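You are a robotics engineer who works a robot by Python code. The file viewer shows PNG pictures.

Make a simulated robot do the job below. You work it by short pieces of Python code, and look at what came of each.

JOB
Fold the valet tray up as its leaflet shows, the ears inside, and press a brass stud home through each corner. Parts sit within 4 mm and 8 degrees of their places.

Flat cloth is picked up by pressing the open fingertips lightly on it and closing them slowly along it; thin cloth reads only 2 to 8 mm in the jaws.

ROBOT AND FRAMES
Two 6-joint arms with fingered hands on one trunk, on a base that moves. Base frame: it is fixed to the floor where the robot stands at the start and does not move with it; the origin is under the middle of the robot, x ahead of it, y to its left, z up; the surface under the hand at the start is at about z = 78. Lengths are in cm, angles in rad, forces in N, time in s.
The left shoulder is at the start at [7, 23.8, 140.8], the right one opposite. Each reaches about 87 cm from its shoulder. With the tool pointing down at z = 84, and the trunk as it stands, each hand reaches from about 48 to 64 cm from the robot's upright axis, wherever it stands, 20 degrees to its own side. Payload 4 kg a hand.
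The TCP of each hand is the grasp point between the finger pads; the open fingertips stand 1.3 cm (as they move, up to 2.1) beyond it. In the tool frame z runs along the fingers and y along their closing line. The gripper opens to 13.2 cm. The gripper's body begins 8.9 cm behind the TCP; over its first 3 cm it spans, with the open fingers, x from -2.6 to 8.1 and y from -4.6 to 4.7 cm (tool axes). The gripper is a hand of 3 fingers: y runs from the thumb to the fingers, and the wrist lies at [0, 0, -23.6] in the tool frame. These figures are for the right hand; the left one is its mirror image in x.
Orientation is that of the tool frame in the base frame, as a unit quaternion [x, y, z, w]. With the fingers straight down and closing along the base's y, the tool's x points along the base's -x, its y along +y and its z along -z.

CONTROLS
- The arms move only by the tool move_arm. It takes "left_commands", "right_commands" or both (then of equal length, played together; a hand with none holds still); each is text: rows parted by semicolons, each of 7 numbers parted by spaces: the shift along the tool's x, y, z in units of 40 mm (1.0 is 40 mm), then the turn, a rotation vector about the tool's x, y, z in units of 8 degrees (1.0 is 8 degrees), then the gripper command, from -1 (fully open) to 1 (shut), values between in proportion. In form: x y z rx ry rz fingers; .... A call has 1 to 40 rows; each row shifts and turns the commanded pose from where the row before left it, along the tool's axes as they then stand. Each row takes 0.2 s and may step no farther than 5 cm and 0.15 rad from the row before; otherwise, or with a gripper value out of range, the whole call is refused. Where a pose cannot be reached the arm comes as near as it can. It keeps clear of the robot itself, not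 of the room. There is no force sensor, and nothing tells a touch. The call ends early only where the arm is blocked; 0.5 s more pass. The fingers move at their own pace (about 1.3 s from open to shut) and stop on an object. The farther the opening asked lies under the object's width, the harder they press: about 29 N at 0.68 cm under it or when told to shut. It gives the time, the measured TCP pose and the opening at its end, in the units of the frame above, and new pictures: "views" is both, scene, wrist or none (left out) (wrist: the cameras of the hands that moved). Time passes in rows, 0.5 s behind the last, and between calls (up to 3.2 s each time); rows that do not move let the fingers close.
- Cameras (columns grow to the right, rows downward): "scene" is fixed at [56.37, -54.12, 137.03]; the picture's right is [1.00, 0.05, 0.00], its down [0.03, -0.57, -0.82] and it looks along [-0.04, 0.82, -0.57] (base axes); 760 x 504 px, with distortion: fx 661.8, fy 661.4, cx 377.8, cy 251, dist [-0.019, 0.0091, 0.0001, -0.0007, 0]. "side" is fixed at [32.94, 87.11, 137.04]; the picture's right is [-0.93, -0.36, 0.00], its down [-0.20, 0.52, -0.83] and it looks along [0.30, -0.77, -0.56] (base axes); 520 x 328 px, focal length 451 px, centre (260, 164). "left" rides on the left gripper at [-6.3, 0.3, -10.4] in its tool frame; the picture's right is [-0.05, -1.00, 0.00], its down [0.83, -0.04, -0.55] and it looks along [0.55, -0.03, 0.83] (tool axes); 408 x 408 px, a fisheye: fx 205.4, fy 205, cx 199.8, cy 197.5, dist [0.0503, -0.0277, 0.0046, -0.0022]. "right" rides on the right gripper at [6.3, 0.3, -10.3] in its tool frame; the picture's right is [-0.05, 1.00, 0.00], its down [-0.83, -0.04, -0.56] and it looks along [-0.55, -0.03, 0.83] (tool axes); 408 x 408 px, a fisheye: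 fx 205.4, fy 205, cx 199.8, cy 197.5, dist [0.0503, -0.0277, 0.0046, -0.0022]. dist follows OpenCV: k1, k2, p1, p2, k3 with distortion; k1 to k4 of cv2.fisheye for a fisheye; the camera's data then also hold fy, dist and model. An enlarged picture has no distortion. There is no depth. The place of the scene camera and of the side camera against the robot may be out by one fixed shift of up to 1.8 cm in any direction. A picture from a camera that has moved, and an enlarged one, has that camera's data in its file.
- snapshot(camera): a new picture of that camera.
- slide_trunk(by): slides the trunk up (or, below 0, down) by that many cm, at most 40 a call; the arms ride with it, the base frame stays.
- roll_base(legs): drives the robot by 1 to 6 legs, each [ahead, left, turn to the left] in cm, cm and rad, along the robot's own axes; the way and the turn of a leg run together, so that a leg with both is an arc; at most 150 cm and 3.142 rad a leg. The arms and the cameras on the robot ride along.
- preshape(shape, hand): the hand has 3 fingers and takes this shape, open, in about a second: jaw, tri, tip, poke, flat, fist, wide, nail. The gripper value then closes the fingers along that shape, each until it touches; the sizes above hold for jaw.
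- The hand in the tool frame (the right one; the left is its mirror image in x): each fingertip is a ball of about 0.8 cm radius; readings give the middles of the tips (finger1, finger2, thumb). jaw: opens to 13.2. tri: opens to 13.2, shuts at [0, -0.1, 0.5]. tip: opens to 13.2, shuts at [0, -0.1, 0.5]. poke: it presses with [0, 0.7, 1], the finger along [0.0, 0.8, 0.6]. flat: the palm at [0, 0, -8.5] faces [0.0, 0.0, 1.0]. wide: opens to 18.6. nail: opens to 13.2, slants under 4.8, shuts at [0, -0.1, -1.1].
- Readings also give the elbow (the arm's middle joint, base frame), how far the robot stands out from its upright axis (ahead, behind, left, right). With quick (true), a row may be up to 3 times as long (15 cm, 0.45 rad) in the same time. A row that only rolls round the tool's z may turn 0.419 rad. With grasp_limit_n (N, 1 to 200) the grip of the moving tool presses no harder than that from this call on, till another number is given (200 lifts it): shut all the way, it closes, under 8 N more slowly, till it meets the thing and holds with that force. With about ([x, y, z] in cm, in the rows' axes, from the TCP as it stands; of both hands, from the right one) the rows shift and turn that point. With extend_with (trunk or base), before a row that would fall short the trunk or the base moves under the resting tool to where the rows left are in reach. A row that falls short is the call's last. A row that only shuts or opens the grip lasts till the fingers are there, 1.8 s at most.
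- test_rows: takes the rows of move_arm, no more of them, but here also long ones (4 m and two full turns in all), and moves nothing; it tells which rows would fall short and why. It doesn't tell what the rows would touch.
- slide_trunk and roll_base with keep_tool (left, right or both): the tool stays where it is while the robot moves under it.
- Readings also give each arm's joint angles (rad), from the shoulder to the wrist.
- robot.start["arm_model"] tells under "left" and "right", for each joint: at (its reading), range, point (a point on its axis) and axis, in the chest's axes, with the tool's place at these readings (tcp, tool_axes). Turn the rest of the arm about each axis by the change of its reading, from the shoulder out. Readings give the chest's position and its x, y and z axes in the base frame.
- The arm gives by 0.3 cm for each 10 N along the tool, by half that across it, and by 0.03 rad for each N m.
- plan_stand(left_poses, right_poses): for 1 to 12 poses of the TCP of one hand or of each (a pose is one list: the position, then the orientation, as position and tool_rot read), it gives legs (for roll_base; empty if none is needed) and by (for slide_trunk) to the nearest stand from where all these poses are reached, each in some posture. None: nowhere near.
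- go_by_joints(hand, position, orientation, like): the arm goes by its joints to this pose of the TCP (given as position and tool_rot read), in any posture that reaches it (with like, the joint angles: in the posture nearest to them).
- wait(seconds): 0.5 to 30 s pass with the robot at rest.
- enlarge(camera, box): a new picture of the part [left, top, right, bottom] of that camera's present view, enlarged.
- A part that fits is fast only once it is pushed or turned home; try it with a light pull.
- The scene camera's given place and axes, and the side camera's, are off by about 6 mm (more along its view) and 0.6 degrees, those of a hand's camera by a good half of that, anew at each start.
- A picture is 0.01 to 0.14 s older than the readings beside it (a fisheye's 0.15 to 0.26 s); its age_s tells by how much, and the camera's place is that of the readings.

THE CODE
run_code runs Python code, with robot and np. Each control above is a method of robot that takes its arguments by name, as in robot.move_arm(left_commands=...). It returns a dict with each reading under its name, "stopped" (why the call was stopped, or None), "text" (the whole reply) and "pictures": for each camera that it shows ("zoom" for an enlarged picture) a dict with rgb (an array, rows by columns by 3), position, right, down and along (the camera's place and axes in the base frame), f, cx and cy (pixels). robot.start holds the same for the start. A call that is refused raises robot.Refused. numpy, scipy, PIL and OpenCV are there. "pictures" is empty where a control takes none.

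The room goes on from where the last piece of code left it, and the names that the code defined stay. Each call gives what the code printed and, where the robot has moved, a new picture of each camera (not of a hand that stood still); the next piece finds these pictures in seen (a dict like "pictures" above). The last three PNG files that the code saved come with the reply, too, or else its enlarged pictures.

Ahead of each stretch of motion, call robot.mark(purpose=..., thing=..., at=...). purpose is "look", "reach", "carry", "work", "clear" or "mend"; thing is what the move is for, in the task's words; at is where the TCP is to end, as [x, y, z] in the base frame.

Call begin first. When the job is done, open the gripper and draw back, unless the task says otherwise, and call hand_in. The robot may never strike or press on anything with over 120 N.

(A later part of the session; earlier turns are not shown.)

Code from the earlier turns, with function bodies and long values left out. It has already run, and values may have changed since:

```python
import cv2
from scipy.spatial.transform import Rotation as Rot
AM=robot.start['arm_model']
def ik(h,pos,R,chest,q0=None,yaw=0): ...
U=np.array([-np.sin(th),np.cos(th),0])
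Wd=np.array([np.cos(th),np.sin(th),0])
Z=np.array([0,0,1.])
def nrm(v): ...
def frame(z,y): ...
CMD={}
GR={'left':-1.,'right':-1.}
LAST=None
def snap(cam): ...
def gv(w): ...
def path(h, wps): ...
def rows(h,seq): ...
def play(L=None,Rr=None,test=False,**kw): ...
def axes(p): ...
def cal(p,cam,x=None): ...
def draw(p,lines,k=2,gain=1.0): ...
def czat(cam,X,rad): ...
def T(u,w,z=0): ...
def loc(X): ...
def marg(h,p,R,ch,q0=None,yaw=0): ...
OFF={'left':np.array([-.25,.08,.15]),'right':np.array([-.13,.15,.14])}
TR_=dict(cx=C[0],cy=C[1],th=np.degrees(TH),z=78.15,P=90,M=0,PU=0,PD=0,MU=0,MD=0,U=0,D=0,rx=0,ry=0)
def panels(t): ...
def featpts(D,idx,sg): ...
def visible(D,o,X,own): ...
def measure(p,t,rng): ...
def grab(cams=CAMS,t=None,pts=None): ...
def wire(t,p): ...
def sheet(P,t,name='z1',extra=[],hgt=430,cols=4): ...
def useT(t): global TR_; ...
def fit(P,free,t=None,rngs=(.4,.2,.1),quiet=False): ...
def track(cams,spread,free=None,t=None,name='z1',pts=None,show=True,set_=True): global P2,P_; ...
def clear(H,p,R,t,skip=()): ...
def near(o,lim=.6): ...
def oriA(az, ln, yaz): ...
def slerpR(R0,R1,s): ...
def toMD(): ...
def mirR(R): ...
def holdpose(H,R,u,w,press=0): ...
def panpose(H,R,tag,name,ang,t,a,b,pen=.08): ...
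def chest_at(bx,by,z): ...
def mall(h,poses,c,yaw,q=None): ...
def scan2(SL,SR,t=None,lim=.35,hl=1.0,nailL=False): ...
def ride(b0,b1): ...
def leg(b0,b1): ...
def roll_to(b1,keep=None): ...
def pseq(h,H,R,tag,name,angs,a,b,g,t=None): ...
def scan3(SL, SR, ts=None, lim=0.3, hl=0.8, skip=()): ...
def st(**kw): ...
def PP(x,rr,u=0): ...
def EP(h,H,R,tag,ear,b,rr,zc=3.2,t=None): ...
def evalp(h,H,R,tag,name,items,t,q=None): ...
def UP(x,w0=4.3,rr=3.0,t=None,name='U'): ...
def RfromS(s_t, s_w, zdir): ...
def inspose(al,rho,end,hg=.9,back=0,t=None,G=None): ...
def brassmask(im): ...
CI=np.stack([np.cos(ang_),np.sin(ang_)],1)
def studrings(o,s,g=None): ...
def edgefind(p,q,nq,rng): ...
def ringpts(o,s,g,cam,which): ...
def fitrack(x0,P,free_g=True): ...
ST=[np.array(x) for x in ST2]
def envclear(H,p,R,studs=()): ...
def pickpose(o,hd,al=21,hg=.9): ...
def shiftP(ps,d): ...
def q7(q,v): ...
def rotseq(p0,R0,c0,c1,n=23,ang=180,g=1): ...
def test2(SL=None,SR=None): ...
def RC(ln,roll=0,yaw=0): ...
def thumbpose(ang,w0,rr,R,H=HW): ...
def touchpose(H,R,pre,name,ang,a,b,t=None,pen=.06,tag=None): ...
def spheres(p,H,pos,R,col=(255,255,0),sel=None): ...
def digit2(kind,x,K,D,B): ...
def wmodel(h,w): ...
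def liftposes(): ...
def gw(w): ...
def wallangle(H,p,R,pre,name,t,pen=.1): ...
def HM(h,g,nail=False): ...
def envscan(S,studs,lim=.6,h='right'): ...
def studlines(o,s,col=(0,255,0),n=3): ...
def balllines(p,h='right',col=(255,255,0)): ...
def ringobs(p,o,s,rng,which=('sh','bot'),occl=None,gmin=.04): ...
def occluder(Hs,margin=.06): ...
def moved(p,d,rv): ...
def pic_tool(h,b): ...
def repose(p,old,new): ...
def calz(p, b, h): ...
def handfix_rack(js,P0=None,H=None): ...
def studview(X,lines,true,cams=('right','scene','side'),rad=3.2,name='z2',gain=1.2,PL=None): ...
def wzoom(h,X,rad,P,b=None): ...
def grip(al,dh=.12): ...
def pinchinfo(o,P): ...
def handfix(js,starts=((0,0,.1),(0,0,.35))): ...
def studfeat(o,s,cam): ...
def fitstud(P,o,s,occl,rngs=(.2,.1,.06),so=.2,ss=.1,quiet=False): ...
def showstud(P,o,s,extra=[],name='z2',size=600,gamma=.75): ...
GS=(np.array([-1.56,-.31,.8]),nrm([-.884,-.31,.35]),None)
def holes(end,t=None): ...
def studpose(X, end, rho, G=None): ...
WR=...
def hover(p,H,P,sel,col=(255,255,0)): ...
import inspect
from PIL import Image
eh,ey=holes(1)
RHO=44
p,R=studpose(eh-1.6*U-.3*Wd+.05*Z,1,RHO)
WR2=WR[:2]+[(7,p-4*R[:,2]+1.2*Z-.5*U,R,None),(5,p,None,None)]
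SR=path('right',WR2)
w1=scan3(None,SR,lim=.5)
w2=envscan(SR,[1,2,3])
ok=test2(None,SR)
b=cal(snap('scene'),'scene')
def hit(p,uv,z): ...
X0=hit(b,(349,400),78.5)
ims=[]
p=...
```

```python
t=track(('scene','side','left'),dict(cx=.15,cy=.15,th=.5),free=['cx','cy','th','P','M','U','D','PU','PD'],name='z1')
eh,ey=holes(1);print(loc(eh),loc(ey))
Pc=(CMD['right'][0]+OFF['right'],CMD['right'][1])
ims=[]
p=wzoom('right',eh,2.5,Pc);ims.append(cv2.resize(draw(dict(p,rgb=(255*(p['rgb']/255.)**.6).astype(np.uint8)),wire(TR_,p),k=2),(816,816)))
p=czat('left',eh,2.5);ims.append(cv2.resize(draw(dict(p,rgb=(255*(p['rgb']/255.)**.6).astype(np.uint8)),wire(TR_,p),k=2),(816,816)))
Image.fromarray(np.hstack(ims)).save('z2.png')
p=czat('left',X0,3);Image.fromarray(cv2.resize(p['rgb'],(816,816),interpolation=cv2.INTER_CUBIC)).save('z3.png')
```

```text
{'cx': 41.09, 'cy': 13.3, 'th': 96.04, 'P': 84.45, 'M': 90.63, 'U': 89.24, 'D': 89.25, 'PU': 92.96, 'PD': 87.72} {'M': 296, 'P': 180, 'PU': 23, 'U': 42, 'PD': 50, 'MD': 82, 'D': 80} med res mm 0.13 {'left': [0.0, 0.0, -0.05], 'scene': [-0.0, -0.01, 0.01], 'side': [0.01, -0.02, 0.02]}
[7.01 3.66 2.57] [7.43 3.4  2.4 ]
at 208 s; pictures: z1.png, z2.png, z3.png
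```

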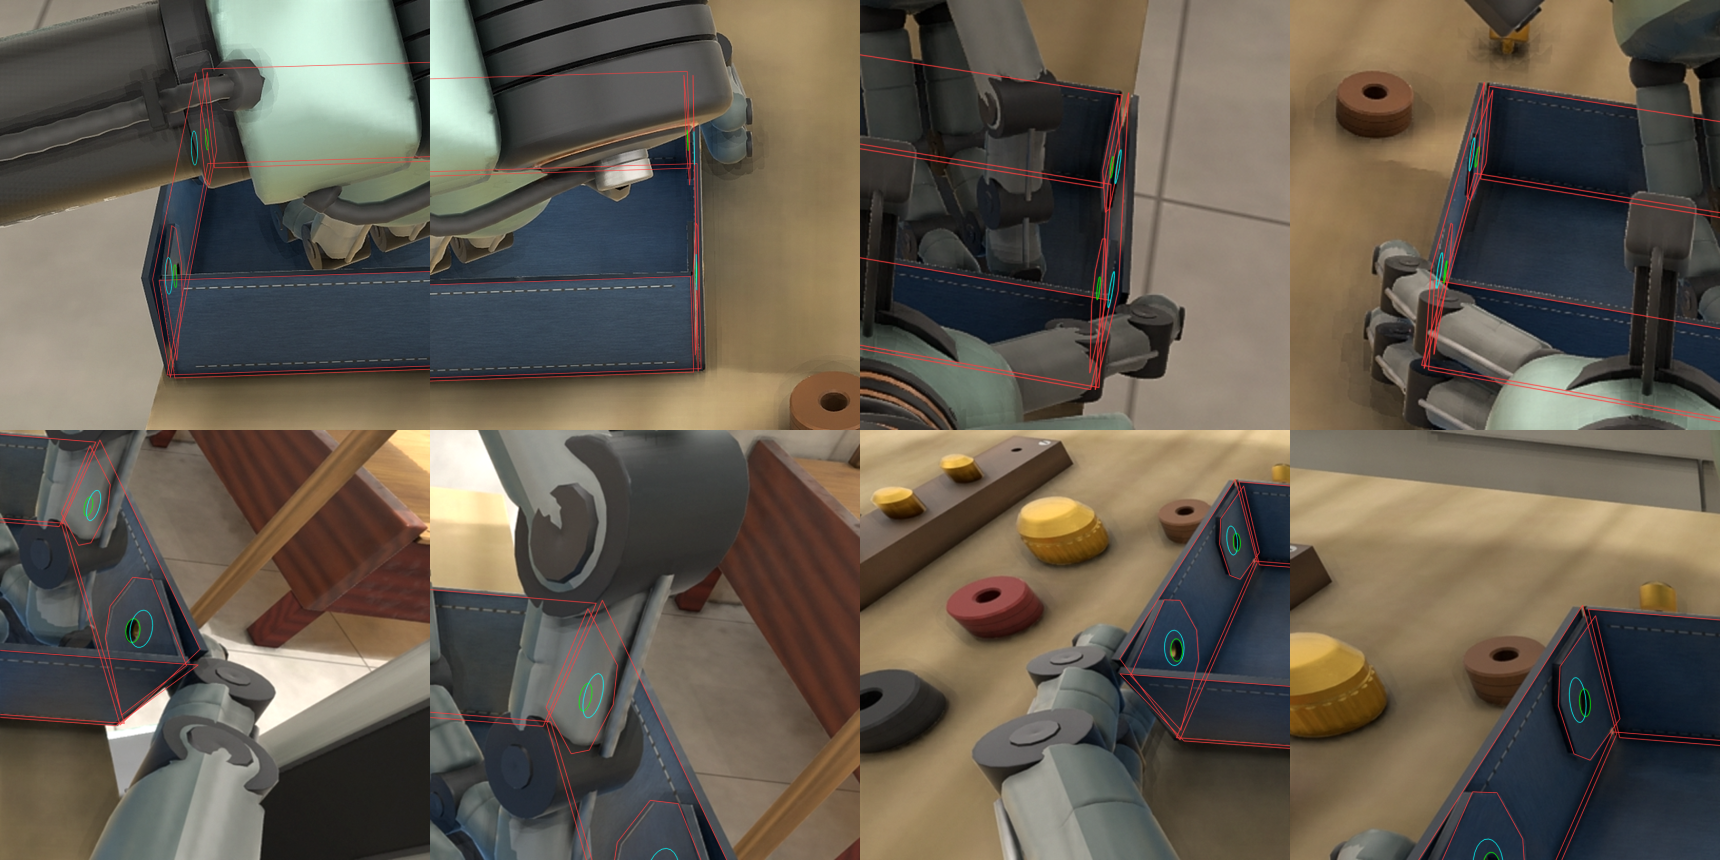

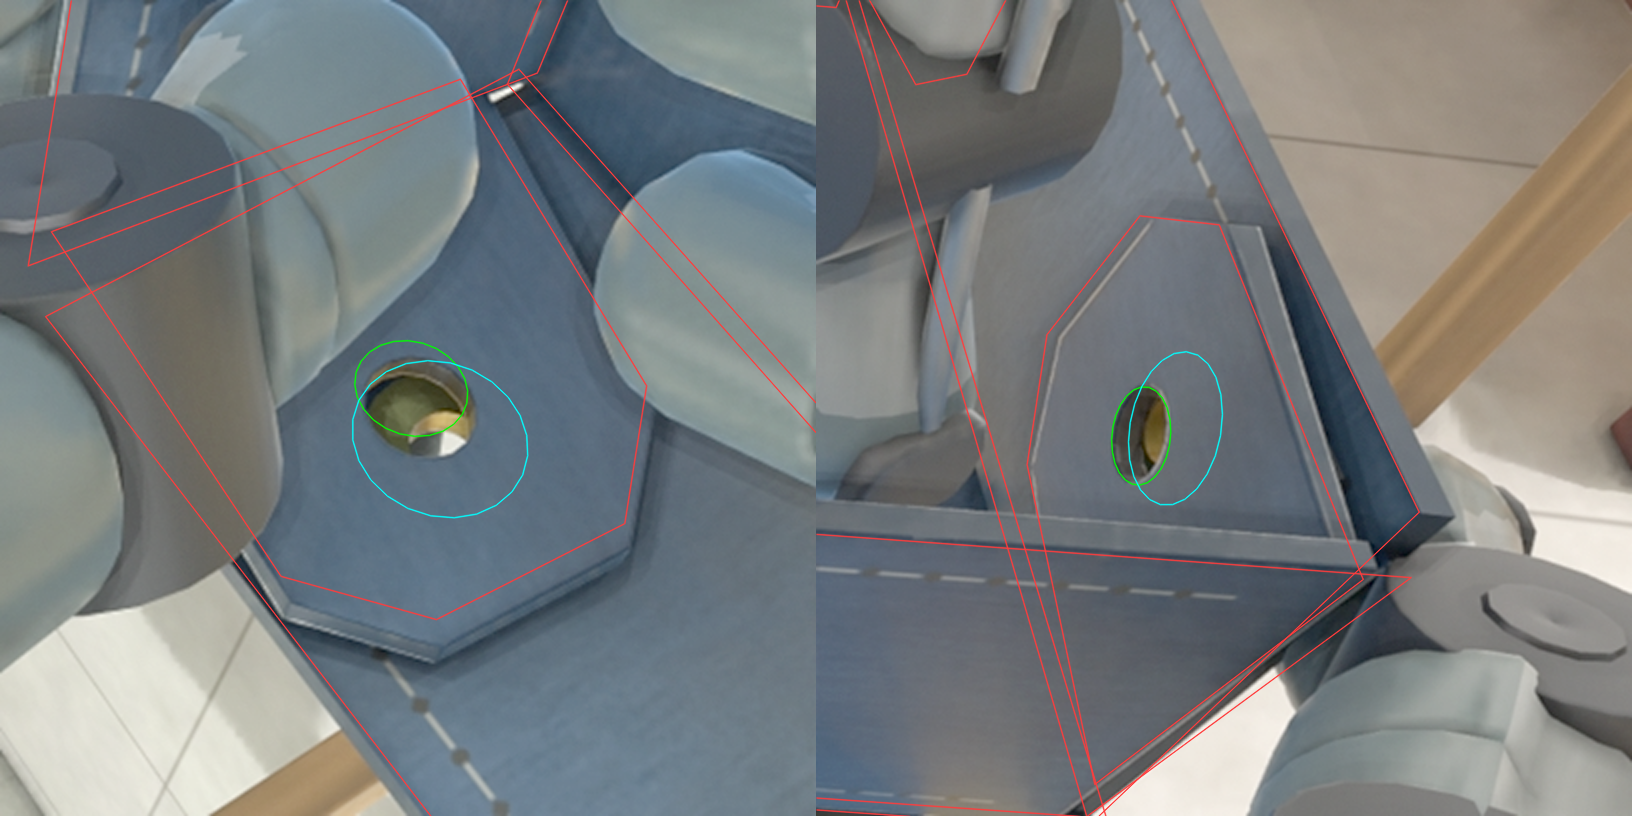

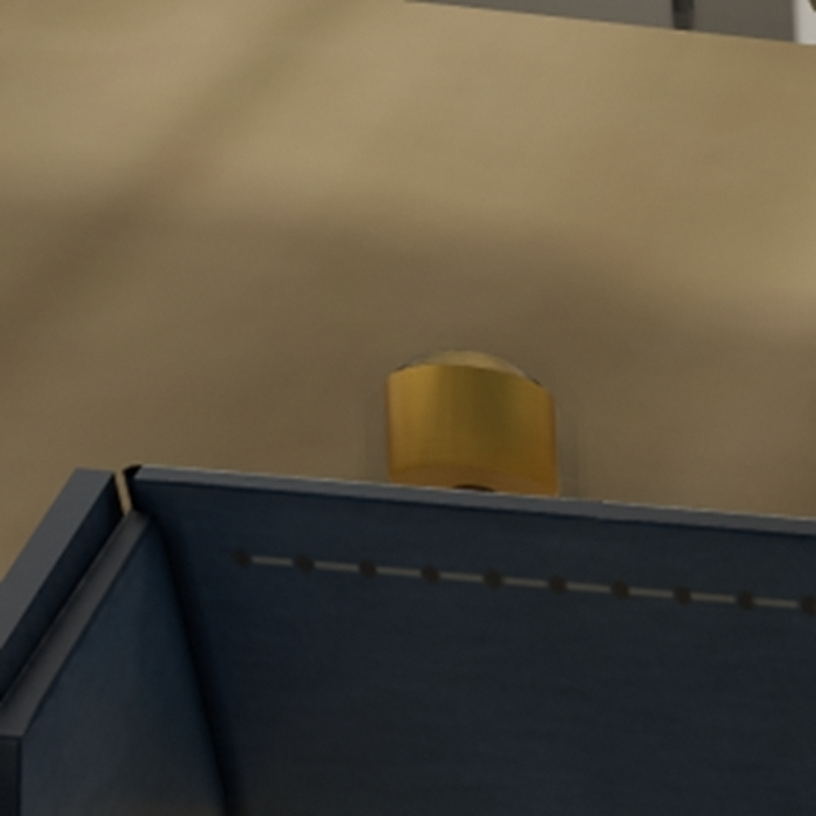

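```python
_measure0=measure
OCC=None
def hpose(h): return (CMD[h][0]+OFF[h],CMD[h][1])
def occ_all(margin=.25):
    Cs=[];rs=[];own=[]
    for h in('left','right'):
        H=HM(h,GR[h]);p,R=hpose(h);X=H[0]@R.T+p;wr=p-23.6*R[:,2];el=np.array(LAST[h+'_elbow'])
        Cs+=list(X)+list(np.linspace(wr,el,10));rs+=list(H[1])+[5.5]*10;own+=[h if t_ in('cam','wrist','palm') else '' for t_ in H[2]]+[h]*10
    Cs,rs,own=np.array(Cs),np.array(rs),np.array(own)
    def f(cam,X,name=None):
        k=own!=(name or 'x');Cc,rr=Cs[k],rs[k]
        d=X-cam;L=np.linalg.norm(d,axis=1);d=d/L[:,None];t=d@(Cc-cam).T;perp=np.sqrt(np.maximum(((Cc-cam)**2).sum(1)[None]-t**2,0))
        return ((perp<rr+margin)&(t<L[:,None]+.1)&(t>1)).any(1)
    return f
def measure(p,t,rng):
    m=_measure0(p,t,rng)
    if OCC is None or len(m)==0: return m
    X,_=featpts(panels(t),m[:,0].astype(int),m[:,1]);return m[~OCC(p['position'],X,p.get('cam'))]
def grabw(h,pts,rad=4):
    b=snap(h);P=[]
    for X in pts:
        v=X-b['position']
        if v@b['along']/np.linalg.norm(v)<.45: continue
        p=wzoom(h,X,rad,hpose(h),b);p['cam']=h;P.append(p)
    return P
OCC=occ_all()
t0=st(cx=41.23,cy=13.2,th=96.14,P=84,M=90.3,U=85,D=89.5,PU=88,PD=88)
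useT(t0)
P_=grab(('scene','side','left'))+grabw('right',[T(7.3,3.5,2.5),T(7.3,-3.5,2.5),T(2,5.5,3),T(2,-5.5,3)])
t,P2=fit(P_,['cx','cy','th','P','M','U','D','PU','PD','MU'],t0,rngs=(.4,.25,.12))
sheet(P2,t,'z1')
```

```text
{'cx': 41.16, 'cy': 13.26, 'th': 96.0, 'P': 84.3, 'M': 90.6, 'U': 87.79, 'D': 89.38, 'PU': 90.13, 'PD': 88.38, 'MU': 78.42} {'M': 310, 'U': 103, 'P': 232, 'MU': 16, 'PU': 74, 'PD': 53, 'MD': 84, 'D': 80} med res mm 0.12 {'left': [0.0, -0.05, -0.1], 'right': [-0.05, -0.05, -0.03], 'scene': [0.01, 0.01, 0.01], 'side': [0.03, -0.02, 0.0]}
at 208 s; pictures: z1.png
```

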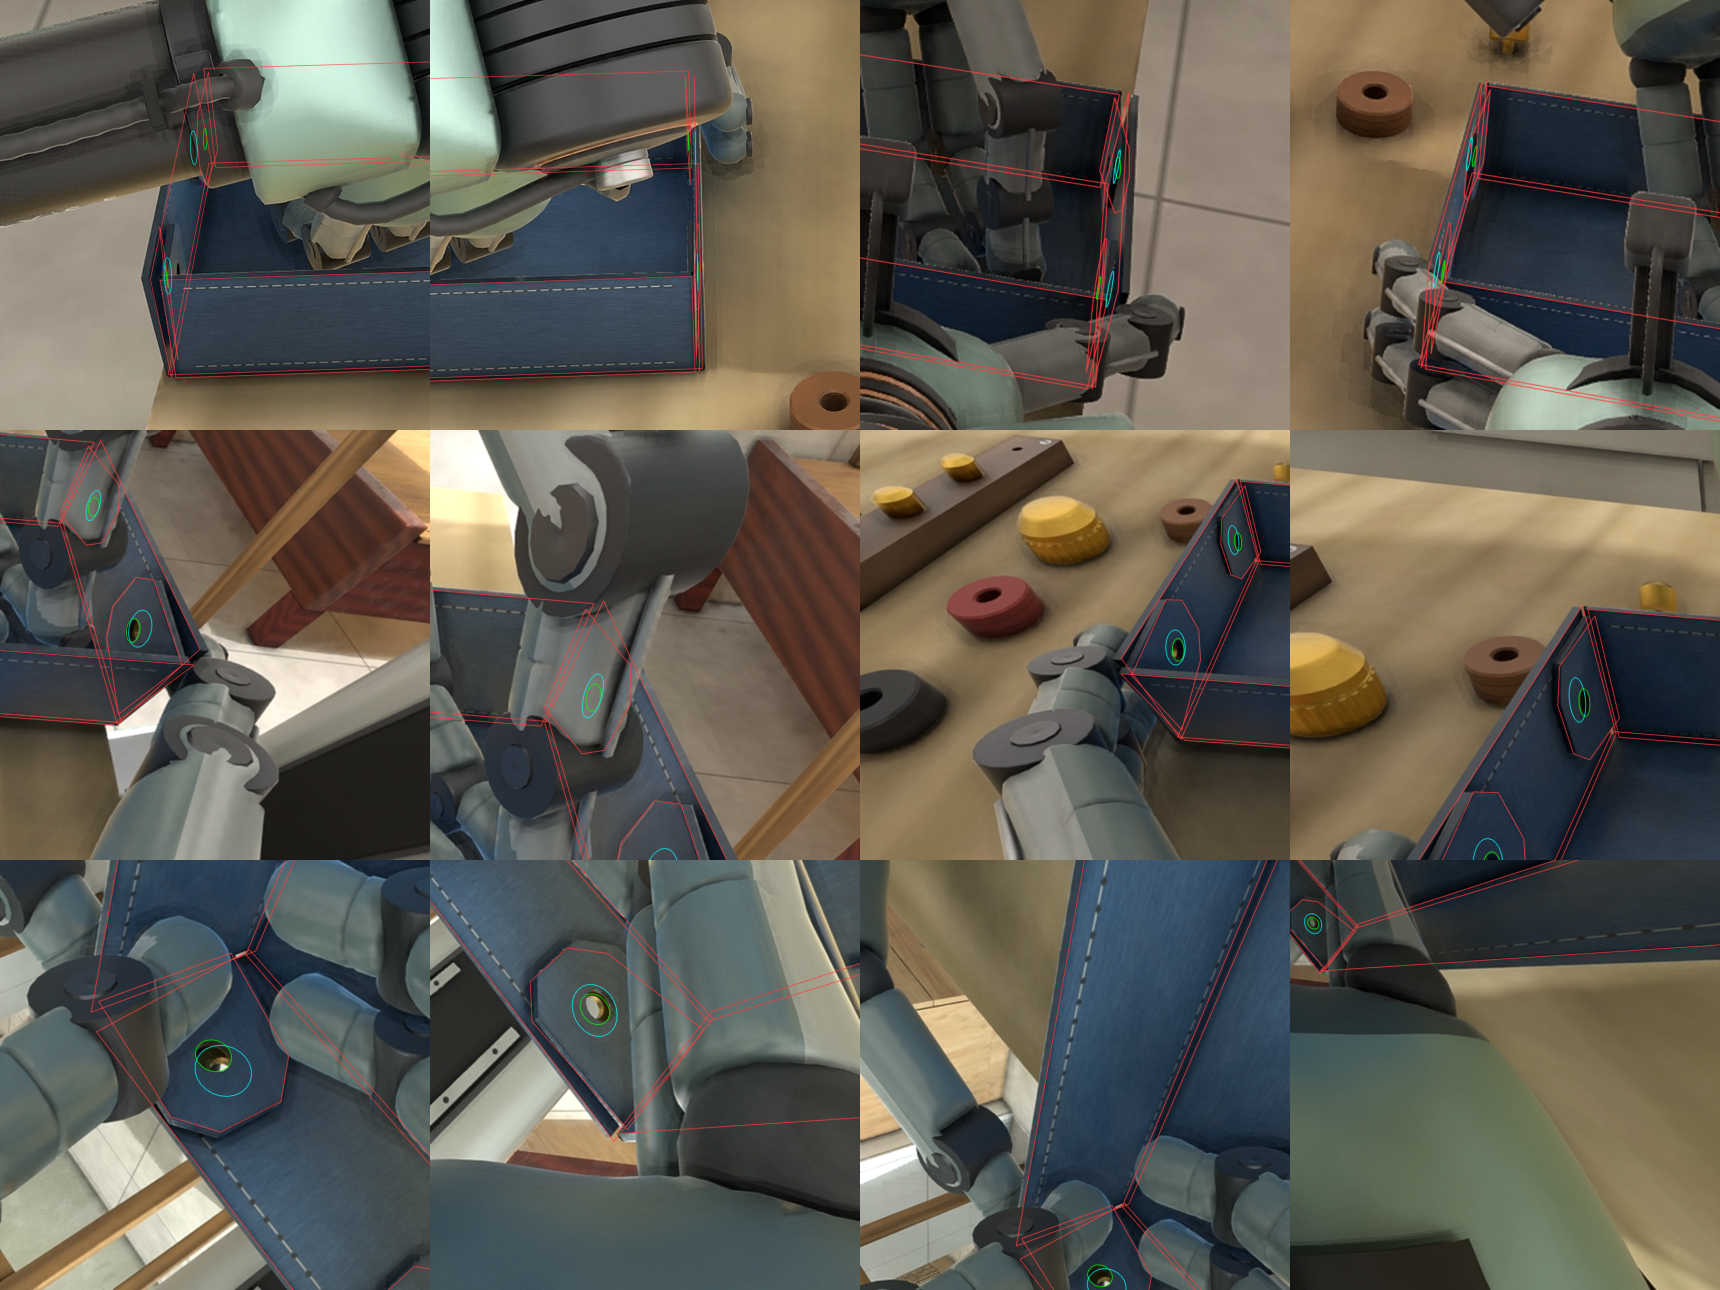

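```python
t['MU']=87;useT(t)
Ps=[czat('scene',X0,1.6),czat('side',X0,1.8),czat('left',X0,2.2)]
for p,c in zip(Ps,('scene','side','left')): p['cam']=c
s0=nrm([-.05,np.sin(np.radians(42)),-np.cos(np.radians(42))]);top=hit(b,(349.3,400),79.3);o0=top+1.0*s0;print(top,o0)
Dp=panels(TR_)
def occl(cam,X): return OCC(cam,X)|~visible(Dp,cam,X,np.array(['x']*len(X)))
o1,s1=fitstud(Ps,o0,s0,occl,rngs=(.3,.15,.08),so=.4,ss=.2)
print(o1,s1,np.degrees(np.arccos(-s1[2])),np.degrees(np.arctan2(s1[1],s1[0])))
showstud(Ps,o1,s1,name='z1')
```

```text
[50.27800632 -0.64001792 79.3       ] [5.02280687e+01 2.82778361e-02 7.85577824e+01]
stud fit: shift [-0.05 -0.05 -0.05] tilt deg [1.4 0.3] res 0.017 [92, 0, 84]
[ 5.01631523e+01 -1.18414799e-02  7.85133833e+01] [-0.07166958  0.67668513 -0.73277602] 42.88037446722897 96.04581396456895
at 208 s; pictures: z1.png
```

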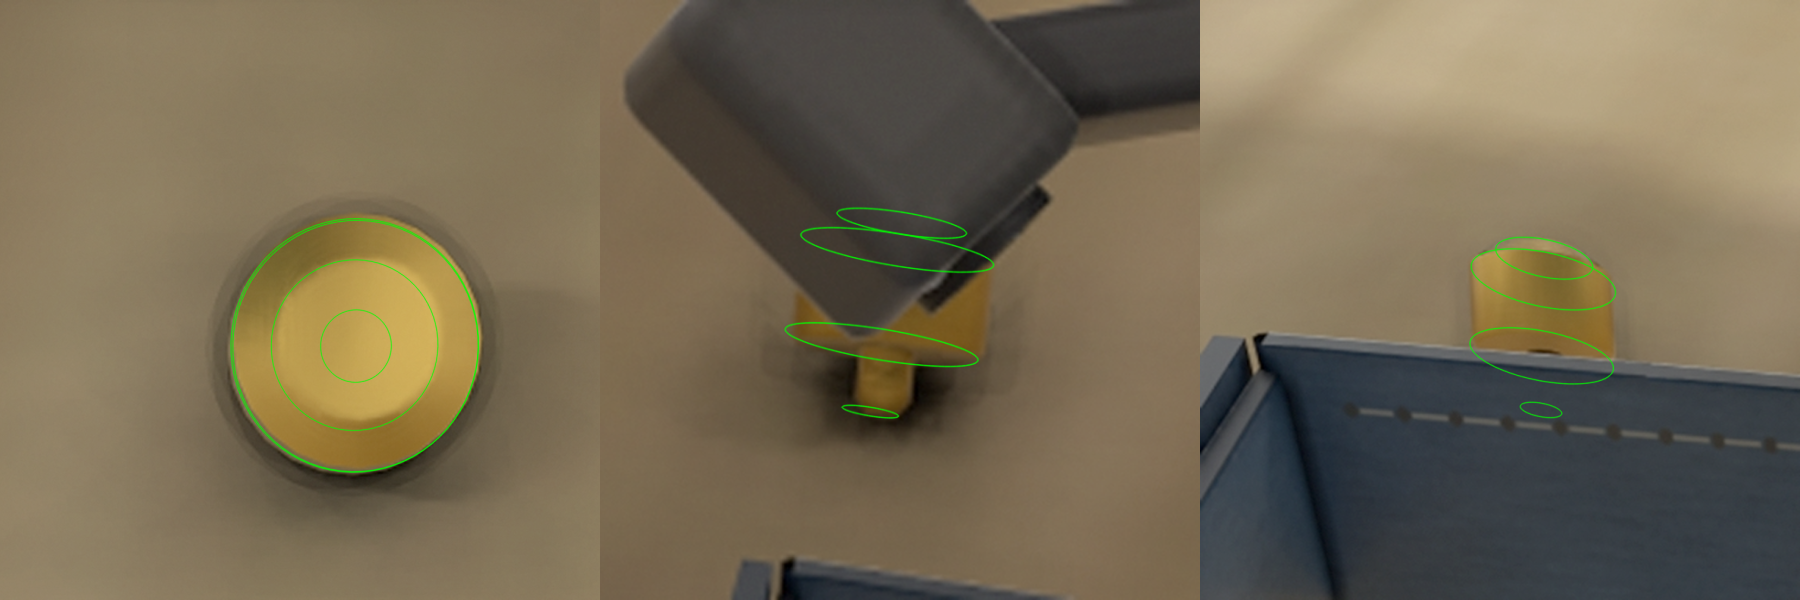

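```python
def sdir(hd,tl): a,b_=np.radians([hd,tl]);return np.array([np.cos(a)*np.sin(b_),np.sin(a)*np.sin(b_),-np.cos(b_)])
o1=np.array([50.13,-.02,78.53]);s1=sdir(99.5,44.5)
showstud(Ps,o1,s1,name='z1')
ch=LAST['chest position'];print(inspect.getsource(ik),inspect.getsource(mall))
def tablepose(o,s,al=21,hg=.65,dh=0,roll=0):
    c,st_,v=grip(al,dh);m=nrm(-Z-s*(-Z@s));m=Rot.from_rotvec(s*np.radians(roll)).apply(m);R=RfromS(st_,s,m);return o-R@(c+hg*st_),R
for al in(10,21,30):
  for roll in(-10,0,10):
    p,R=tablepose(o1,s1,al,roll=roll)
    out=[]
    for q7 in(-2.4,2.6):
        q0=np.array(LAST['right_joint angles']);q0[6]=q7
        m,q=marg('right',p,R,ch,q0,.35);out.append((round(m,2),q.round(2)))
    print(al,roll,p.round(2),R[:,2].round(2),out,near(envclear(HM('right',gv(1.4)),p,R,[1,2,3]),1.5),near(clear(HM('right',gv(1.4)),p,R,TR_),1.5))
```

```text
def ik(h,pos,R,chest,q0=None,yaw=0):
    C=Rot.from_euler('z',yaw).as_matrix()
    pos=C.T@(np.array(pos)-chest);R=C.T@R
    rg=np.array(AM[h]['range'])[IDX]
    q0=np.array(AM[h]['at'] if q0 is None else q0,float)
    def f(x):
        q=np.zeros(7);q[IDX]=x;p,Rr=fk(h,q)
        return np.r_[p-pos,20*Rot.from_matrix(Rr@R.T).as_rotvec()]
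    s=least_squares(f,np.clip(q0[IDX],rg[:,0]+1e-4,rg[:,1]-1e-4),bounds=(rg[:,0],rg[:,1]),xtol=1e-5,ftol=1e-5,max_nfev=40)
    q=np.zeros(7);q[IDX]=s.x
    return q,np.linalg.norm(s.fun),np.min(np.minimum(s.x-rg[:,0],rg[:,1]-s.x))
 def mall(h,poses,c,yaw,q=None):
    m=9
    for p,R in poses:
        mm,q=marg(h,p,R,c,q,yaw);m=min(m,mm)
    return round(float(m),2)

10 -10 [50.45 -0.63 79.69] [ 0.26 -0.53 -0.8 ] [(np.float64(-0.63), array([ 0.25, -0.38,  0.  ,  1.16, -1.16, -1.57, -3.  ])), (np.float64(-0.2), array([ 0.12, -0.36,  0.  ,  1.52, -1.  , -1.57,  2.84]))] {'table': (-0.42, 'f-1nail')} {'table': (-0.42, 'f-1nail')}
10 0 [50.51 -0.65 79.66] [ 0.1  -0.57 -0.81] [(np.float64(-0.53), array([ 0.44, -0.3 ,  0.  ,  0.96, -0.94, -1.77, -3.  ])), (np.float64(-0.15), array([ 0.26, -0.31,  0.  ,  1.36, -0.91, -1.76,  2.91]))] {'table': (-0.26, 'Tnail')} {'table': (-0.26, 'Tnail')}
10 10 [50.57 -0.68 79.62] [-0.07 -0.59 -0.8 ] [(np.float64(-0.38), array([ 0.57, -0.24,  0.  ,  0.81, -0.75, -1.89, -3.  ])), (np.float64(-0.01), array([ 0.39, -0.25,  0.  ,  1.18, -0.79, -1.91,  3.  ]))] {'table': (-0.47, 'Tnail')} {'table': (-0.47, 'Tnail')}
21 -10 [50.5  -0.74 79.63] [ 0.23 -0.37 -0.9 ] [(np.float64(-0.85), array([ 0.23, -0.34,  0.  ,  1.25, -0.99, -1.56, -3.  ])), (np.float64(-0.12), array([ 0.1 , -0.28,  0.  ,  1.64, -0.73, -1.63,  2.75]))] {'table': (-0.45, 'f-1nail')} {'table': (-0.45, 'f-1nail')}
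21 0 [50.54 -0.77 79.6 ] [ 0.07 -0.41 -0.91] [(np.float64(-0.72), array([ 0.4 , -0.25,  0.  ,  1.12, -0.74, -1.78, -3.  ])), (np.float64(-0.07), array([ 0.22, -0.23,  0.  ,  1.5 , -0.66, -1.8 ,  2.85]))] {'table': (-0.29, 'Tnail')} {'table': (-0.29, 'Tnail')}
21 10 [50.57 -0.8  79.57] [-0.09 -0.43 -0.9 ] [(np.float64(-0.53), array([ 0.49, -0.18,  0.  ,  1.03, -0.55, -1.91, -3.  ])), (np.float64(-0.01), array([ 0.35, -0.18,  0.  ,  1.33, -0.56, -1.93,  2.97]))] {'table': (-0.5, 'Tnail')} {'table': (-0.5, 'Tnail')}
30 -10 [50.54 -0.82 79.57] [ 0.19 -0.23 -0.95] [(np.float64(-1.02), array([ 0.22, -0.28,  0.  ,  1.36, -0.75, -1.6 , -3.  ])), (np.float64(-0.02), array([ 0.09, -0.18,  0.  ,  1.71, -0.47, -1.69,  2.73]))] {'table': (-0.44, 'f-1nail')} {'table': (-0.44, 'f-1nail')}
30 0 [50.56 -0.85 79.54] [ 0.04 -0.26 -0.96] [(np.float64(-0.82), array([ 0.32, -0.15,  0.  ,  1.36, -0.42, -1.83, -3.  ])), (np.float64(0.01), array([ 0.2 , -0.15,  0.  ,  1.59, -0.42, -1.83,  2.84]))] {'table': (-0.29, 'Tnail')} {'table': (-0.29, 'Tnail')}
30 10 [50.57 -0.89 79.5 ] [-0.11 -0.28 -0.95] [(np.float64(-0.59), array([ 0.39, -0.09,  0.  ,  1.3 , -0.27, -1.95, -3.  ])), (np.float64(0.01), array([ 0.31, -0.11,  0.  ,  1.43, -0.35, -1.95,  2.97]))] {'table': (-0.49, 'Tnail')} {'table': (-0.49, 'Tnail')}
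at 208 s; pictures: z1.png
```

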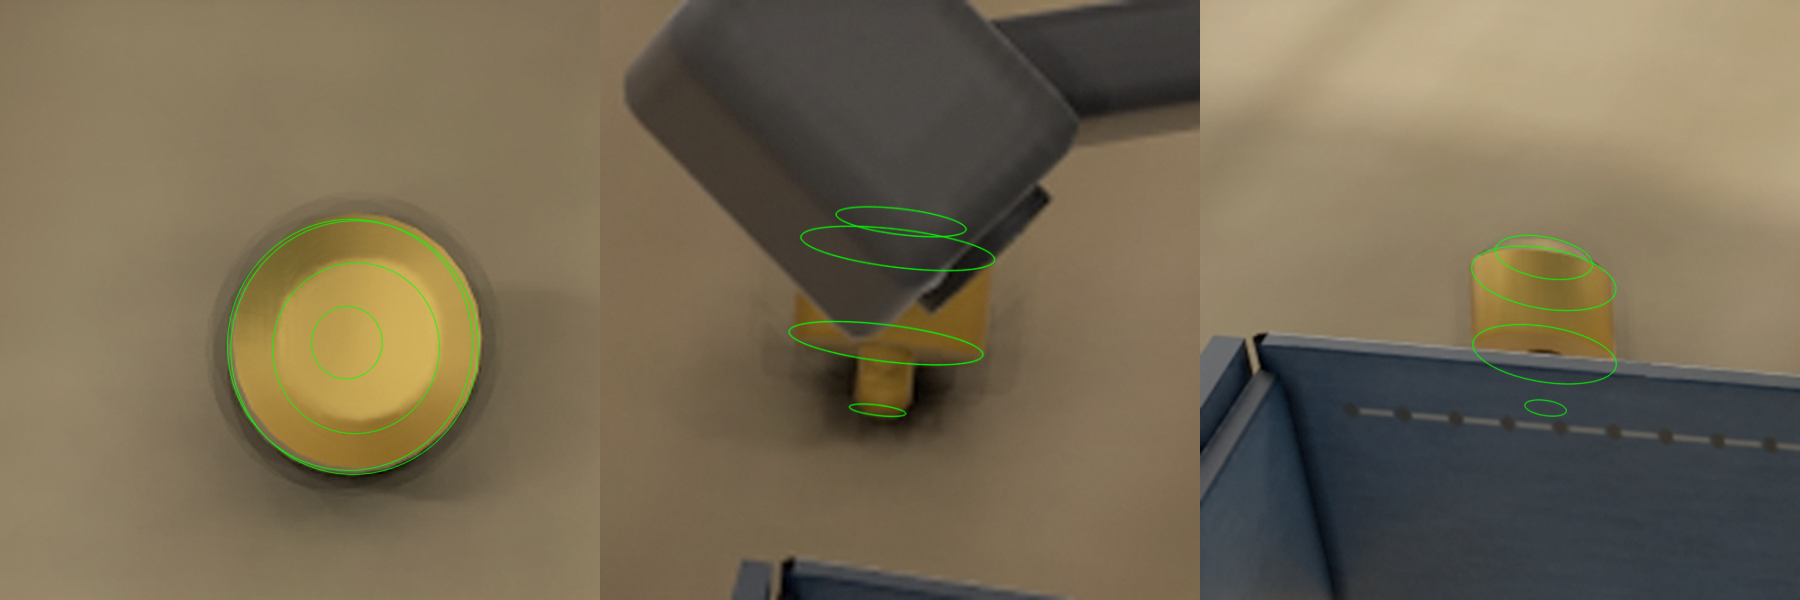

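```python
pc,Rc=CMD['right']
def topick(p,R,g=gv(1.9),back=3.5):
    Rm=slerpR(Rc,R,.55)
    return [(4,pc-3.5*Rc[:,2]+1.0*Z-.5*U,Rc,None),(8,np.array([45,5,88.]),Rm,g),(7,p+back*Z,R,g),(3,p,R,g)]
for al,roll,dy in[(21,0,0),(21,5,0),(21,10,0),(25,5,0),(30,0,0),(21,0,8),(21,5,8)]:
    p,R=tablepose(o1,Rot.from_euler('z',dy,degrees=True).apply(s1),al,roll=roll);p=p-OFF['right']
    S=path('right',topick(p,R))
    tx=robot.test_rows(right_commands=rows('right',S))['text'];print(al,roll,dy,tx[:420],'\n')
```

```text
21 0 0 right hand would fall short: row 15, 16, 17, 18, 19, 20, 21, 22 (row 15: the arm would meet the robot's body; short by 1.6 cm and 0.122 rad; the last pose is in reach with the trunk moved by 15.0 cm; with extend_with the robot looks for a place from which the rows are in reach)
right fingertips at the last pose, as now bent (base frame): [[50.3, -2.6, 79.8], [49.1, -0.7, 78.9], [51.7, -0.5, 78.9]] 

21 5 0 right hand would fall short: row 11, 12, 16, 17, 18, 19, 20, 21, 22 (row 11: joint 5 at its end (1 is at the shoulder); short by 0.5 cm and 0.052 rad; the last pose is in reach with the trunk moved by 10.0 cm; with extend_with the robot looks for a place from which the rows are in reach)
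right fingertips at the last pose, as now bent (base frame): [[50.3, -2.6, 79.8], [49.1, -0.7, 79.0], [51.6, -0.6, 78.9]] 

21 10 0 right hand would fall short: row 10, 11, 12, 17, 18, 19, 20, 21, 22 (row 10: joint 5 at its end (1 is at the shoulder); short by 0.6 cm and 0.052 rad; another posture of the arm reaches the last pose; with extend_with the robot looks for a place from which the rows are in reach)
right fingertips at the last pose, as now bent (base frame): [[50.2, -2.6, 79.8], [49.0, -0.6, 79.0], [51.6, -0.7, 78.8]] 

25 5 0 right hand would fall short: row 12, 19, 20 (row 12: joint 5 at its end (1 is at the shoulder); short by 1.3 cm and 0.14 rad; the last pose is in reach with the trunk moved by 5.0 cm; with extend_with the robot looks for a place from which the rows are in reach)
right fingertips at the last pose, as now bent (base frame): [[50.3, -2.6, 79.7], [49.1, -0.6, 78.9], [51.7, -0.5, 78.8]] 

30 0 0 every row is in reach
right fingertips at the last pose, as now bent (base frame): [[50.4, -2.6, 79.5], [49.1, -0.7, 78.9], [51.7, -0.5, 78.9]] 

21 0 8 right hand would fall short: row 15, 16, 17, 18, 19, 20, 21, 22 (row 15: the arm would meet the robot's body; short by 1.7 cm and 0.122 rad; the last pose is in reach with the trunk moved by 15.0 cm; with extend_with the robot looks for a place from which the rows are in reach)
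right fingertips at the last pose, as now bent (base frame): [[50.7, -2.5, 79.8], [49.2, -0.9, 78.9], [51.7, -0.3, 78.9]] 

21 5 8 right hand would fall short: row 12, 16, 17, 18, 19, 20, 21, 22 (row 12: joint 5 at its end (1 is at the shoulder); short by 1.3 cm and 0.14 rad; the last pose is in reach with the trunk moved by 15.0 cm; with extend_with the robot looks for a place from which the rows are in reach)
right fingertips at the last pose, as now bent (base frame): [[50.6, -2.5, 79.8], [49.1, -0.8, 78.9], [51.7, -0.4, 78.9]]
at 208 s; pictures: scene, side
```

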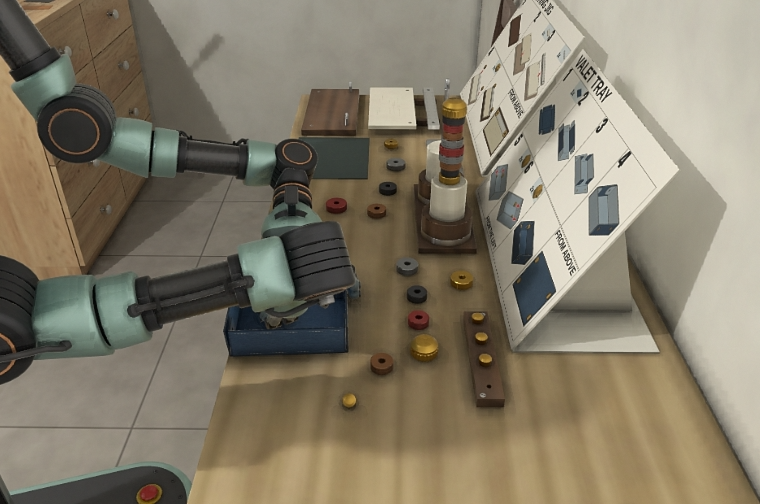

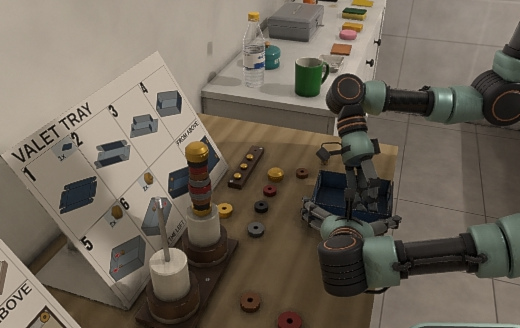

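```python
print(np.array(AM['right']['range']).round(2))
def jpath(h,S,q0=None):
    q=q0 or LAST[h+'_joint angles'];out=[]
    for p,R,g in S:
        m,q=marg(h,p+OFF[h],R,LAST['chest position'],q,LAST['robot x, y, heading'][2]);out.append((round(float(m),2),q.round(2)))
    return out
for al,roll in[(24,6),(26,4),(27,3),(28,2)]:
    p,R=tablepose(o1,s1,al,hg=.76,dh=.1,roll=roll);p=p-OFF['right']
    S=path('right',topick(p,R));J=jpath('right',S)
    print(al,roll,[j[0] for j in J],J[10][1],J[-1][1])
```

```text
[[-1.15  2.97]
 [-0.4   2.57]
 [ 0.    0.  ]
 [ 0.03  2.51]
 [-2.86  2.86]
 [-2.01  2.01]
 [-3.    3.  ]]
24 6 [0.1, 0.12, 0.1, 0.09, 0.1, 0.09, 0.07, 0.05, 0.02, -0.02, -0.03, -0.07, -0.09, -0.08, -0.06, -0.03, -0.03, -0.01, -0.03, -0.02, -0.02, -0.01] [ 0.09 -0.05  0.    2.02  0.24 -2.01  2.29] [ 0.29 -0.18  0.    1.44 -0.53 -1.89  2.95]
26 4 [0.1, 0.12, 0.1, 0.09, 0.1, 0.09, 0.08, 0.06, 0.03, 0.0, -0.03, -0.04, -0.06, -0.06, -0.04, -0.01, -0.02, -0.0, -0.02, -0.02, -0.01, -0.01] [ 0.09 -0.03  0.    2.02  0.27 -2.01  2.29] [ 0.26 -0.17  0.    1.49 -0.5  -1.87  2.92]
27 3 [0.1, 0.12, 0.1, 0.09, 0.1, 0.1, 0.09, 0.07, 0.04, 0.01, -0.02, -0.03, -0.05, -0.05, -0.03, -0.03, -0.01, 0.01, -0.02, -0.01, -0.01, -0.0] [ 0.08 -0.02  0.    2.02  0.3  -2.    2.3 ] [ 0.24 -0.16  0.    1.52 -0.48 -1.86  2.91]
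28 2 [0.1, 0.12, 0.1, 0.09, 0.1, 0.1, 0.09, 0.07, 0.05, 0.02, -0.01, -0.01, -0.03, -0.03, -0.01, -0.02, -0.0, 0.01, -0.01, -0.01, -0.0, 0.0] [ 0.08 -0.01  0.    2.03  0.32 -1.99  2.3 ] [ 0.23 -0.16  0.    1.54 -0.46 -1.85  2.9 ]
at 208 s; pictures: none, as the robot has not moved
```

```python
def topick2(p,R,g=gv(2.1),hov=1.3):
    Rm=Rot.from_euler('y',-14,degrees=True).as_matrix()@slerpR(Rc,R,.55)
    Rn=Rot.from_euler('y',-5,degrees=True).as_matrix()@slerpR(Rc,R,.93)
    return [(4,pc-3.5*Rc[:,2]+1.0*Z-.5*U,Rc,None),(8,np.array([45.5,5,86.8]),Rm,g),(6,p+[-.3,0,3.6],Rn,g),(4,p+hov*Z,R,g)]
for al,roll in[(24,6),(26,4),(27,3),(28,2)]:
    p,R=tablepose(o1,s1,al,hg=.76,dh=.1,roll=roll);p=p-OFF['right']
    S=path('right',topick2(p,R));J=jpath('right',S)
    print(al,roll,[j[0] for j in J],test2(None,S+[(p,R,gv(2.1))]))
    print(scan3(None,S,lim=.5),envscan(S,[1,2,3],lim=1.),near(envclear(HM('right',gv(1.4)),p+OFF['right'],R,[1,2,3]),1))
```

```text
right hand would fall short: row 12, 13, 14, 15, 16, 17, 18, 19, 20, 21, 22, 23 (row 12: the arm would meet the robot's body; short by 0.4 cm and 0.035 rad; the last pose is in reach with the trunk moved by 5.0 cm; with extend_with the robot looks for a place from which the rows are in reach)
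right fingertips at the last pose, as now bent (base frame): [[50.2, -2.6, 79.7], [49.0, -0.7, 78.9], [51.6, -0.7, 78.9]]
24 6 [0.1, 0.11, 0.1, 0.09, 0.12, 0.15, 0.16, 0.15, 0.12, 0.08, 0.02, -0.05, -0.06, -0.06, -0.05, -0.04, -0.03, -0.04, -0.03, -0.03, -0.02, -0.02] False
21 {'table': (0.89, 'Tnail')}
0.67 0.89 {'table': (-0.36, 'Tnail')}
right hand would fall short: row 13, 14, 15, 16, 17, 18, 19, 20, 21, 22, 23 (row 13: the arm would meet the robot's body; short by 0.6 cm and 0.052 rad; another posture of the arm reaches the last pose; with extend_with the robot looks for a place from which the rows are in reach)
right fingertips at the last pose, as now bent (base frame): [[50.2, -2.6, 79.7], [49.1, -0.7, 79.0], [51.7, -0.6, 78.9]]
26 4 [0.1, 0.11, 0.1, 0.09, 0.13, 0.15, 0.17, 0.16, 0.14, 0.1, 0.05, -0.02, -0.04, -0.03, -0.02, -0.02, -0.02, -0.03, -0.02, -0.02, -0.02, -0.01] False
21 {'table': (0.94, 'Tnail')}
0.67 0.94 {'table': (-0.32, 'Tnail')}
27 3 [0.1, 0.11, 0.1, 0.09, 0.13, 0.16, 0.18, 0.17, 0.15, 0.11, 0.06, -0.0, -0.02, -0.02, -0.01, -0.0, -0.01, -0.02, -0.02, -0.01, -0.01, -0.01] True
21 {'table': (0.97, 'Tnail')}
0.67 0.97 {'table': (-0.3, 'Tnail')}
28 2 [0.1, 0.11, 0.1, 0.09, 0.13, 0.16, 0.18, 0.17, 0.15, 0.12, 0.07, 0.01, -0.01, -0.0, 0.0, 0.01, 0.0, -0.01, -0.01, -0.01, -0.0, -0.0] True
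0.67 1.0 {'table': (-0.27, 'Tnail')}
at 208 s; pictures: scene, side
```

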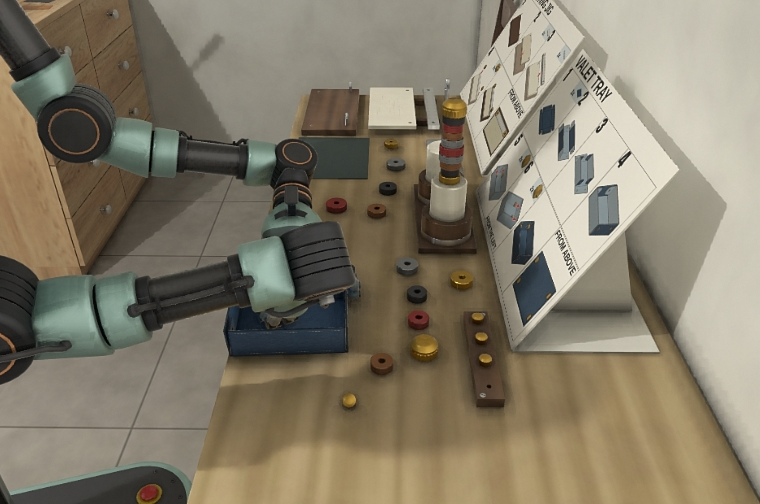

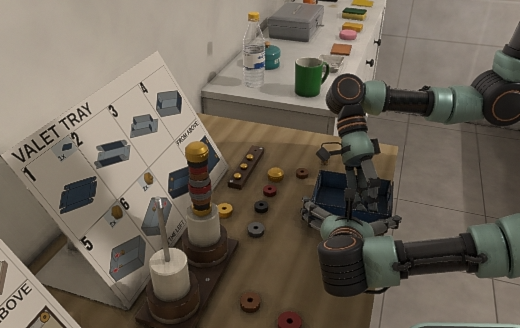

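```python
AL,RL=28.5,1
p,R=tablepose(o1,s1,AL,hg=.76,dh=.1,roll=RL);p=p-OFF['right']
S=path('right',topick2(p,R,hov=1.2))
w1=scan3(None,S,lim=.5);ok=test2(None,S+[(p,R,gv(2.1))])
if w1>.3 and ok:
    robot.mark(purpose='mend',thing='the fallen brass stud',at=list(map(float,p)))
    r=play(None,S)
    Pc=hpose('right');OCC=occ_all()
    Ps=[czat('scene',o1,3),czat('side',o1,3),wzoom('right',o1,3,Pc)]
    showstud(Ps,o1,s1,name='z1')
```

```text
t 213.2 stopped None base [-2.07, 6.92, 0.35] chest [-1.54, 6.8, 128.65]
left [40.67 17.62 80.23] err [ 0.27 -0.16  0.03] rot [-0.1  0.3  0.1] w 15.81 [[-1.23, 8.57, -0.22], [1.22, 8.79, -0.28], [-0.01, -8.93, -0.38]] [0.271, -0.129, 0.0, 1.058, 1.068, -1.627, -0.274]
right [50.55 -0.97 80.71] err [ 0.4  -0.2   0.12] rot [-0.1 -0.2  0.2] w 1.95 [[1.1, 1.81, 0.53], [-1.23, 1.8, 0.46], [-0.02, -2.02, 0.52]] [0.213, -0.157, 0.0, 1.609, -0.464, -1.874, 2.868]
at 213 s; pictures: scene, right, side, z1.png
```

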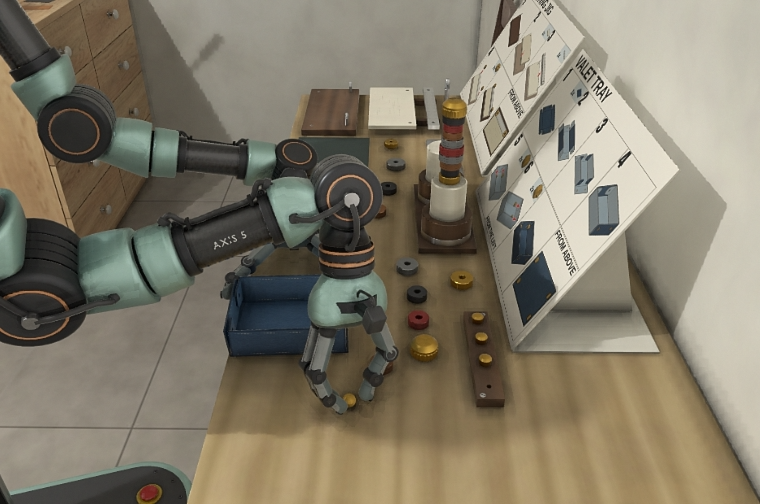

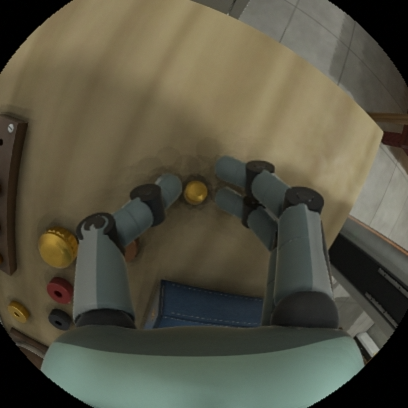

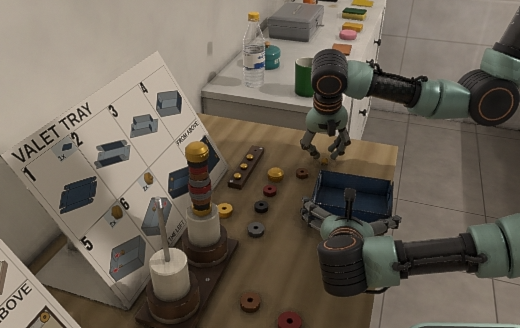

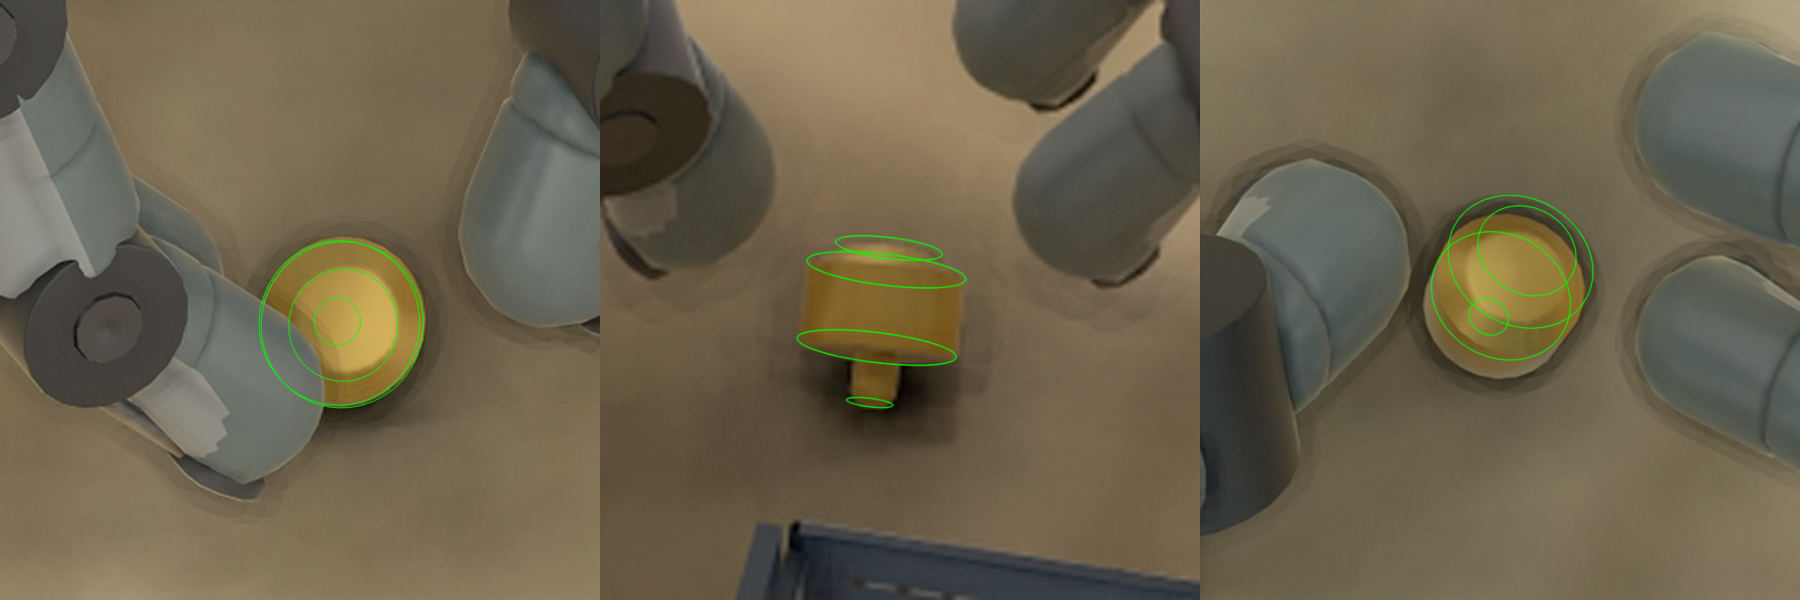

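```python
Pf=[czat('scene',o1+[0,0,.8],3.2),czat('side',o1+[0,0,.8],3.2)]
o2,s2=fitstud(Pf,o1,s1,lambda c,X:OCC(c,X),rngs=(.15,.08,.05),so=.3,ss=.2);print(o2,s2,np.degrees(np.arccos(-s2[2])),np.degrees(np.arctan2(s2[1],s2[0])))
Pr=wzoom('right',o1+[0,0,.8],3.2,Pc)
tp=np.array([[1.2,1.8,.5],[-1.2,1.8,.5],[0,-1.97,.42]])@Pc[1].T+Pc[0]
def circ(x,r_,p): return x+r_*CI[np.r_[0:72,0]]@frame(x-p['position'],[.1,.2,1])[:,:2].T
def balls(P,tp,lines,name='z1',rr=(.76,.76,.87),size=640,gamma=.75,H=None):
    ims=[]
    for p in P:
        L=[(circ(x,r_,p),(255,255,0)) for x,r_ in zip(tp,rr)]
        if H is not None: L+=[(circ(x,r_,p),(255,0,255)) for x,r_ in H]
        q=dict(p,rgb=(255*(p['rgb']/255.)**gamma).astype(np.uint8));im=draw(q,lines+L,k=2);h,w=im.shape[:2];m=min(h,w);ims.append(cv2.resize(im[(h-m)//2:(h+m)//2,(w-m)//2:(w+m)//2],(size,size),interpolation=cv2.INTER_AREA))
    Image.fromarray(np.hstack(ims)).save(name+'.png')
H=HM('right',GR['right']);Hn=[(x@Pc[1].T+Pc[0],r_) for x,r_,t_ in zip(*H) if 'nail' in t_]
balls(Pf+[Pr],tp,studlines(o2,s2,n=4),H=Hn)
print([ (t_,x.round(2)) for x,r_,t_ in zip(*H) if 'ball' in t_])
```

```text
stud fit: shift [ 0.    0.09 -0.04] tilt deg [-0.7 -0.3] res 0.012 [52, 119]
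[5.01405285e+01 6.16975890e-02 7.84859740e+01] [-0.10656655  0.68599776 -0.71975735] 43.96554980739019 98.83005366554353
[(np.str_('f+1ball'), array([1.2 , 1.72, 0.5 ])), (np.str_('f-1ball'), array([-1.2 ,  1.72,  0.5 ])), (np.str_('Tball'), array([ 0.  , -1.69,  0.5 ]))]
at 213 s; pictures: z1.png
```

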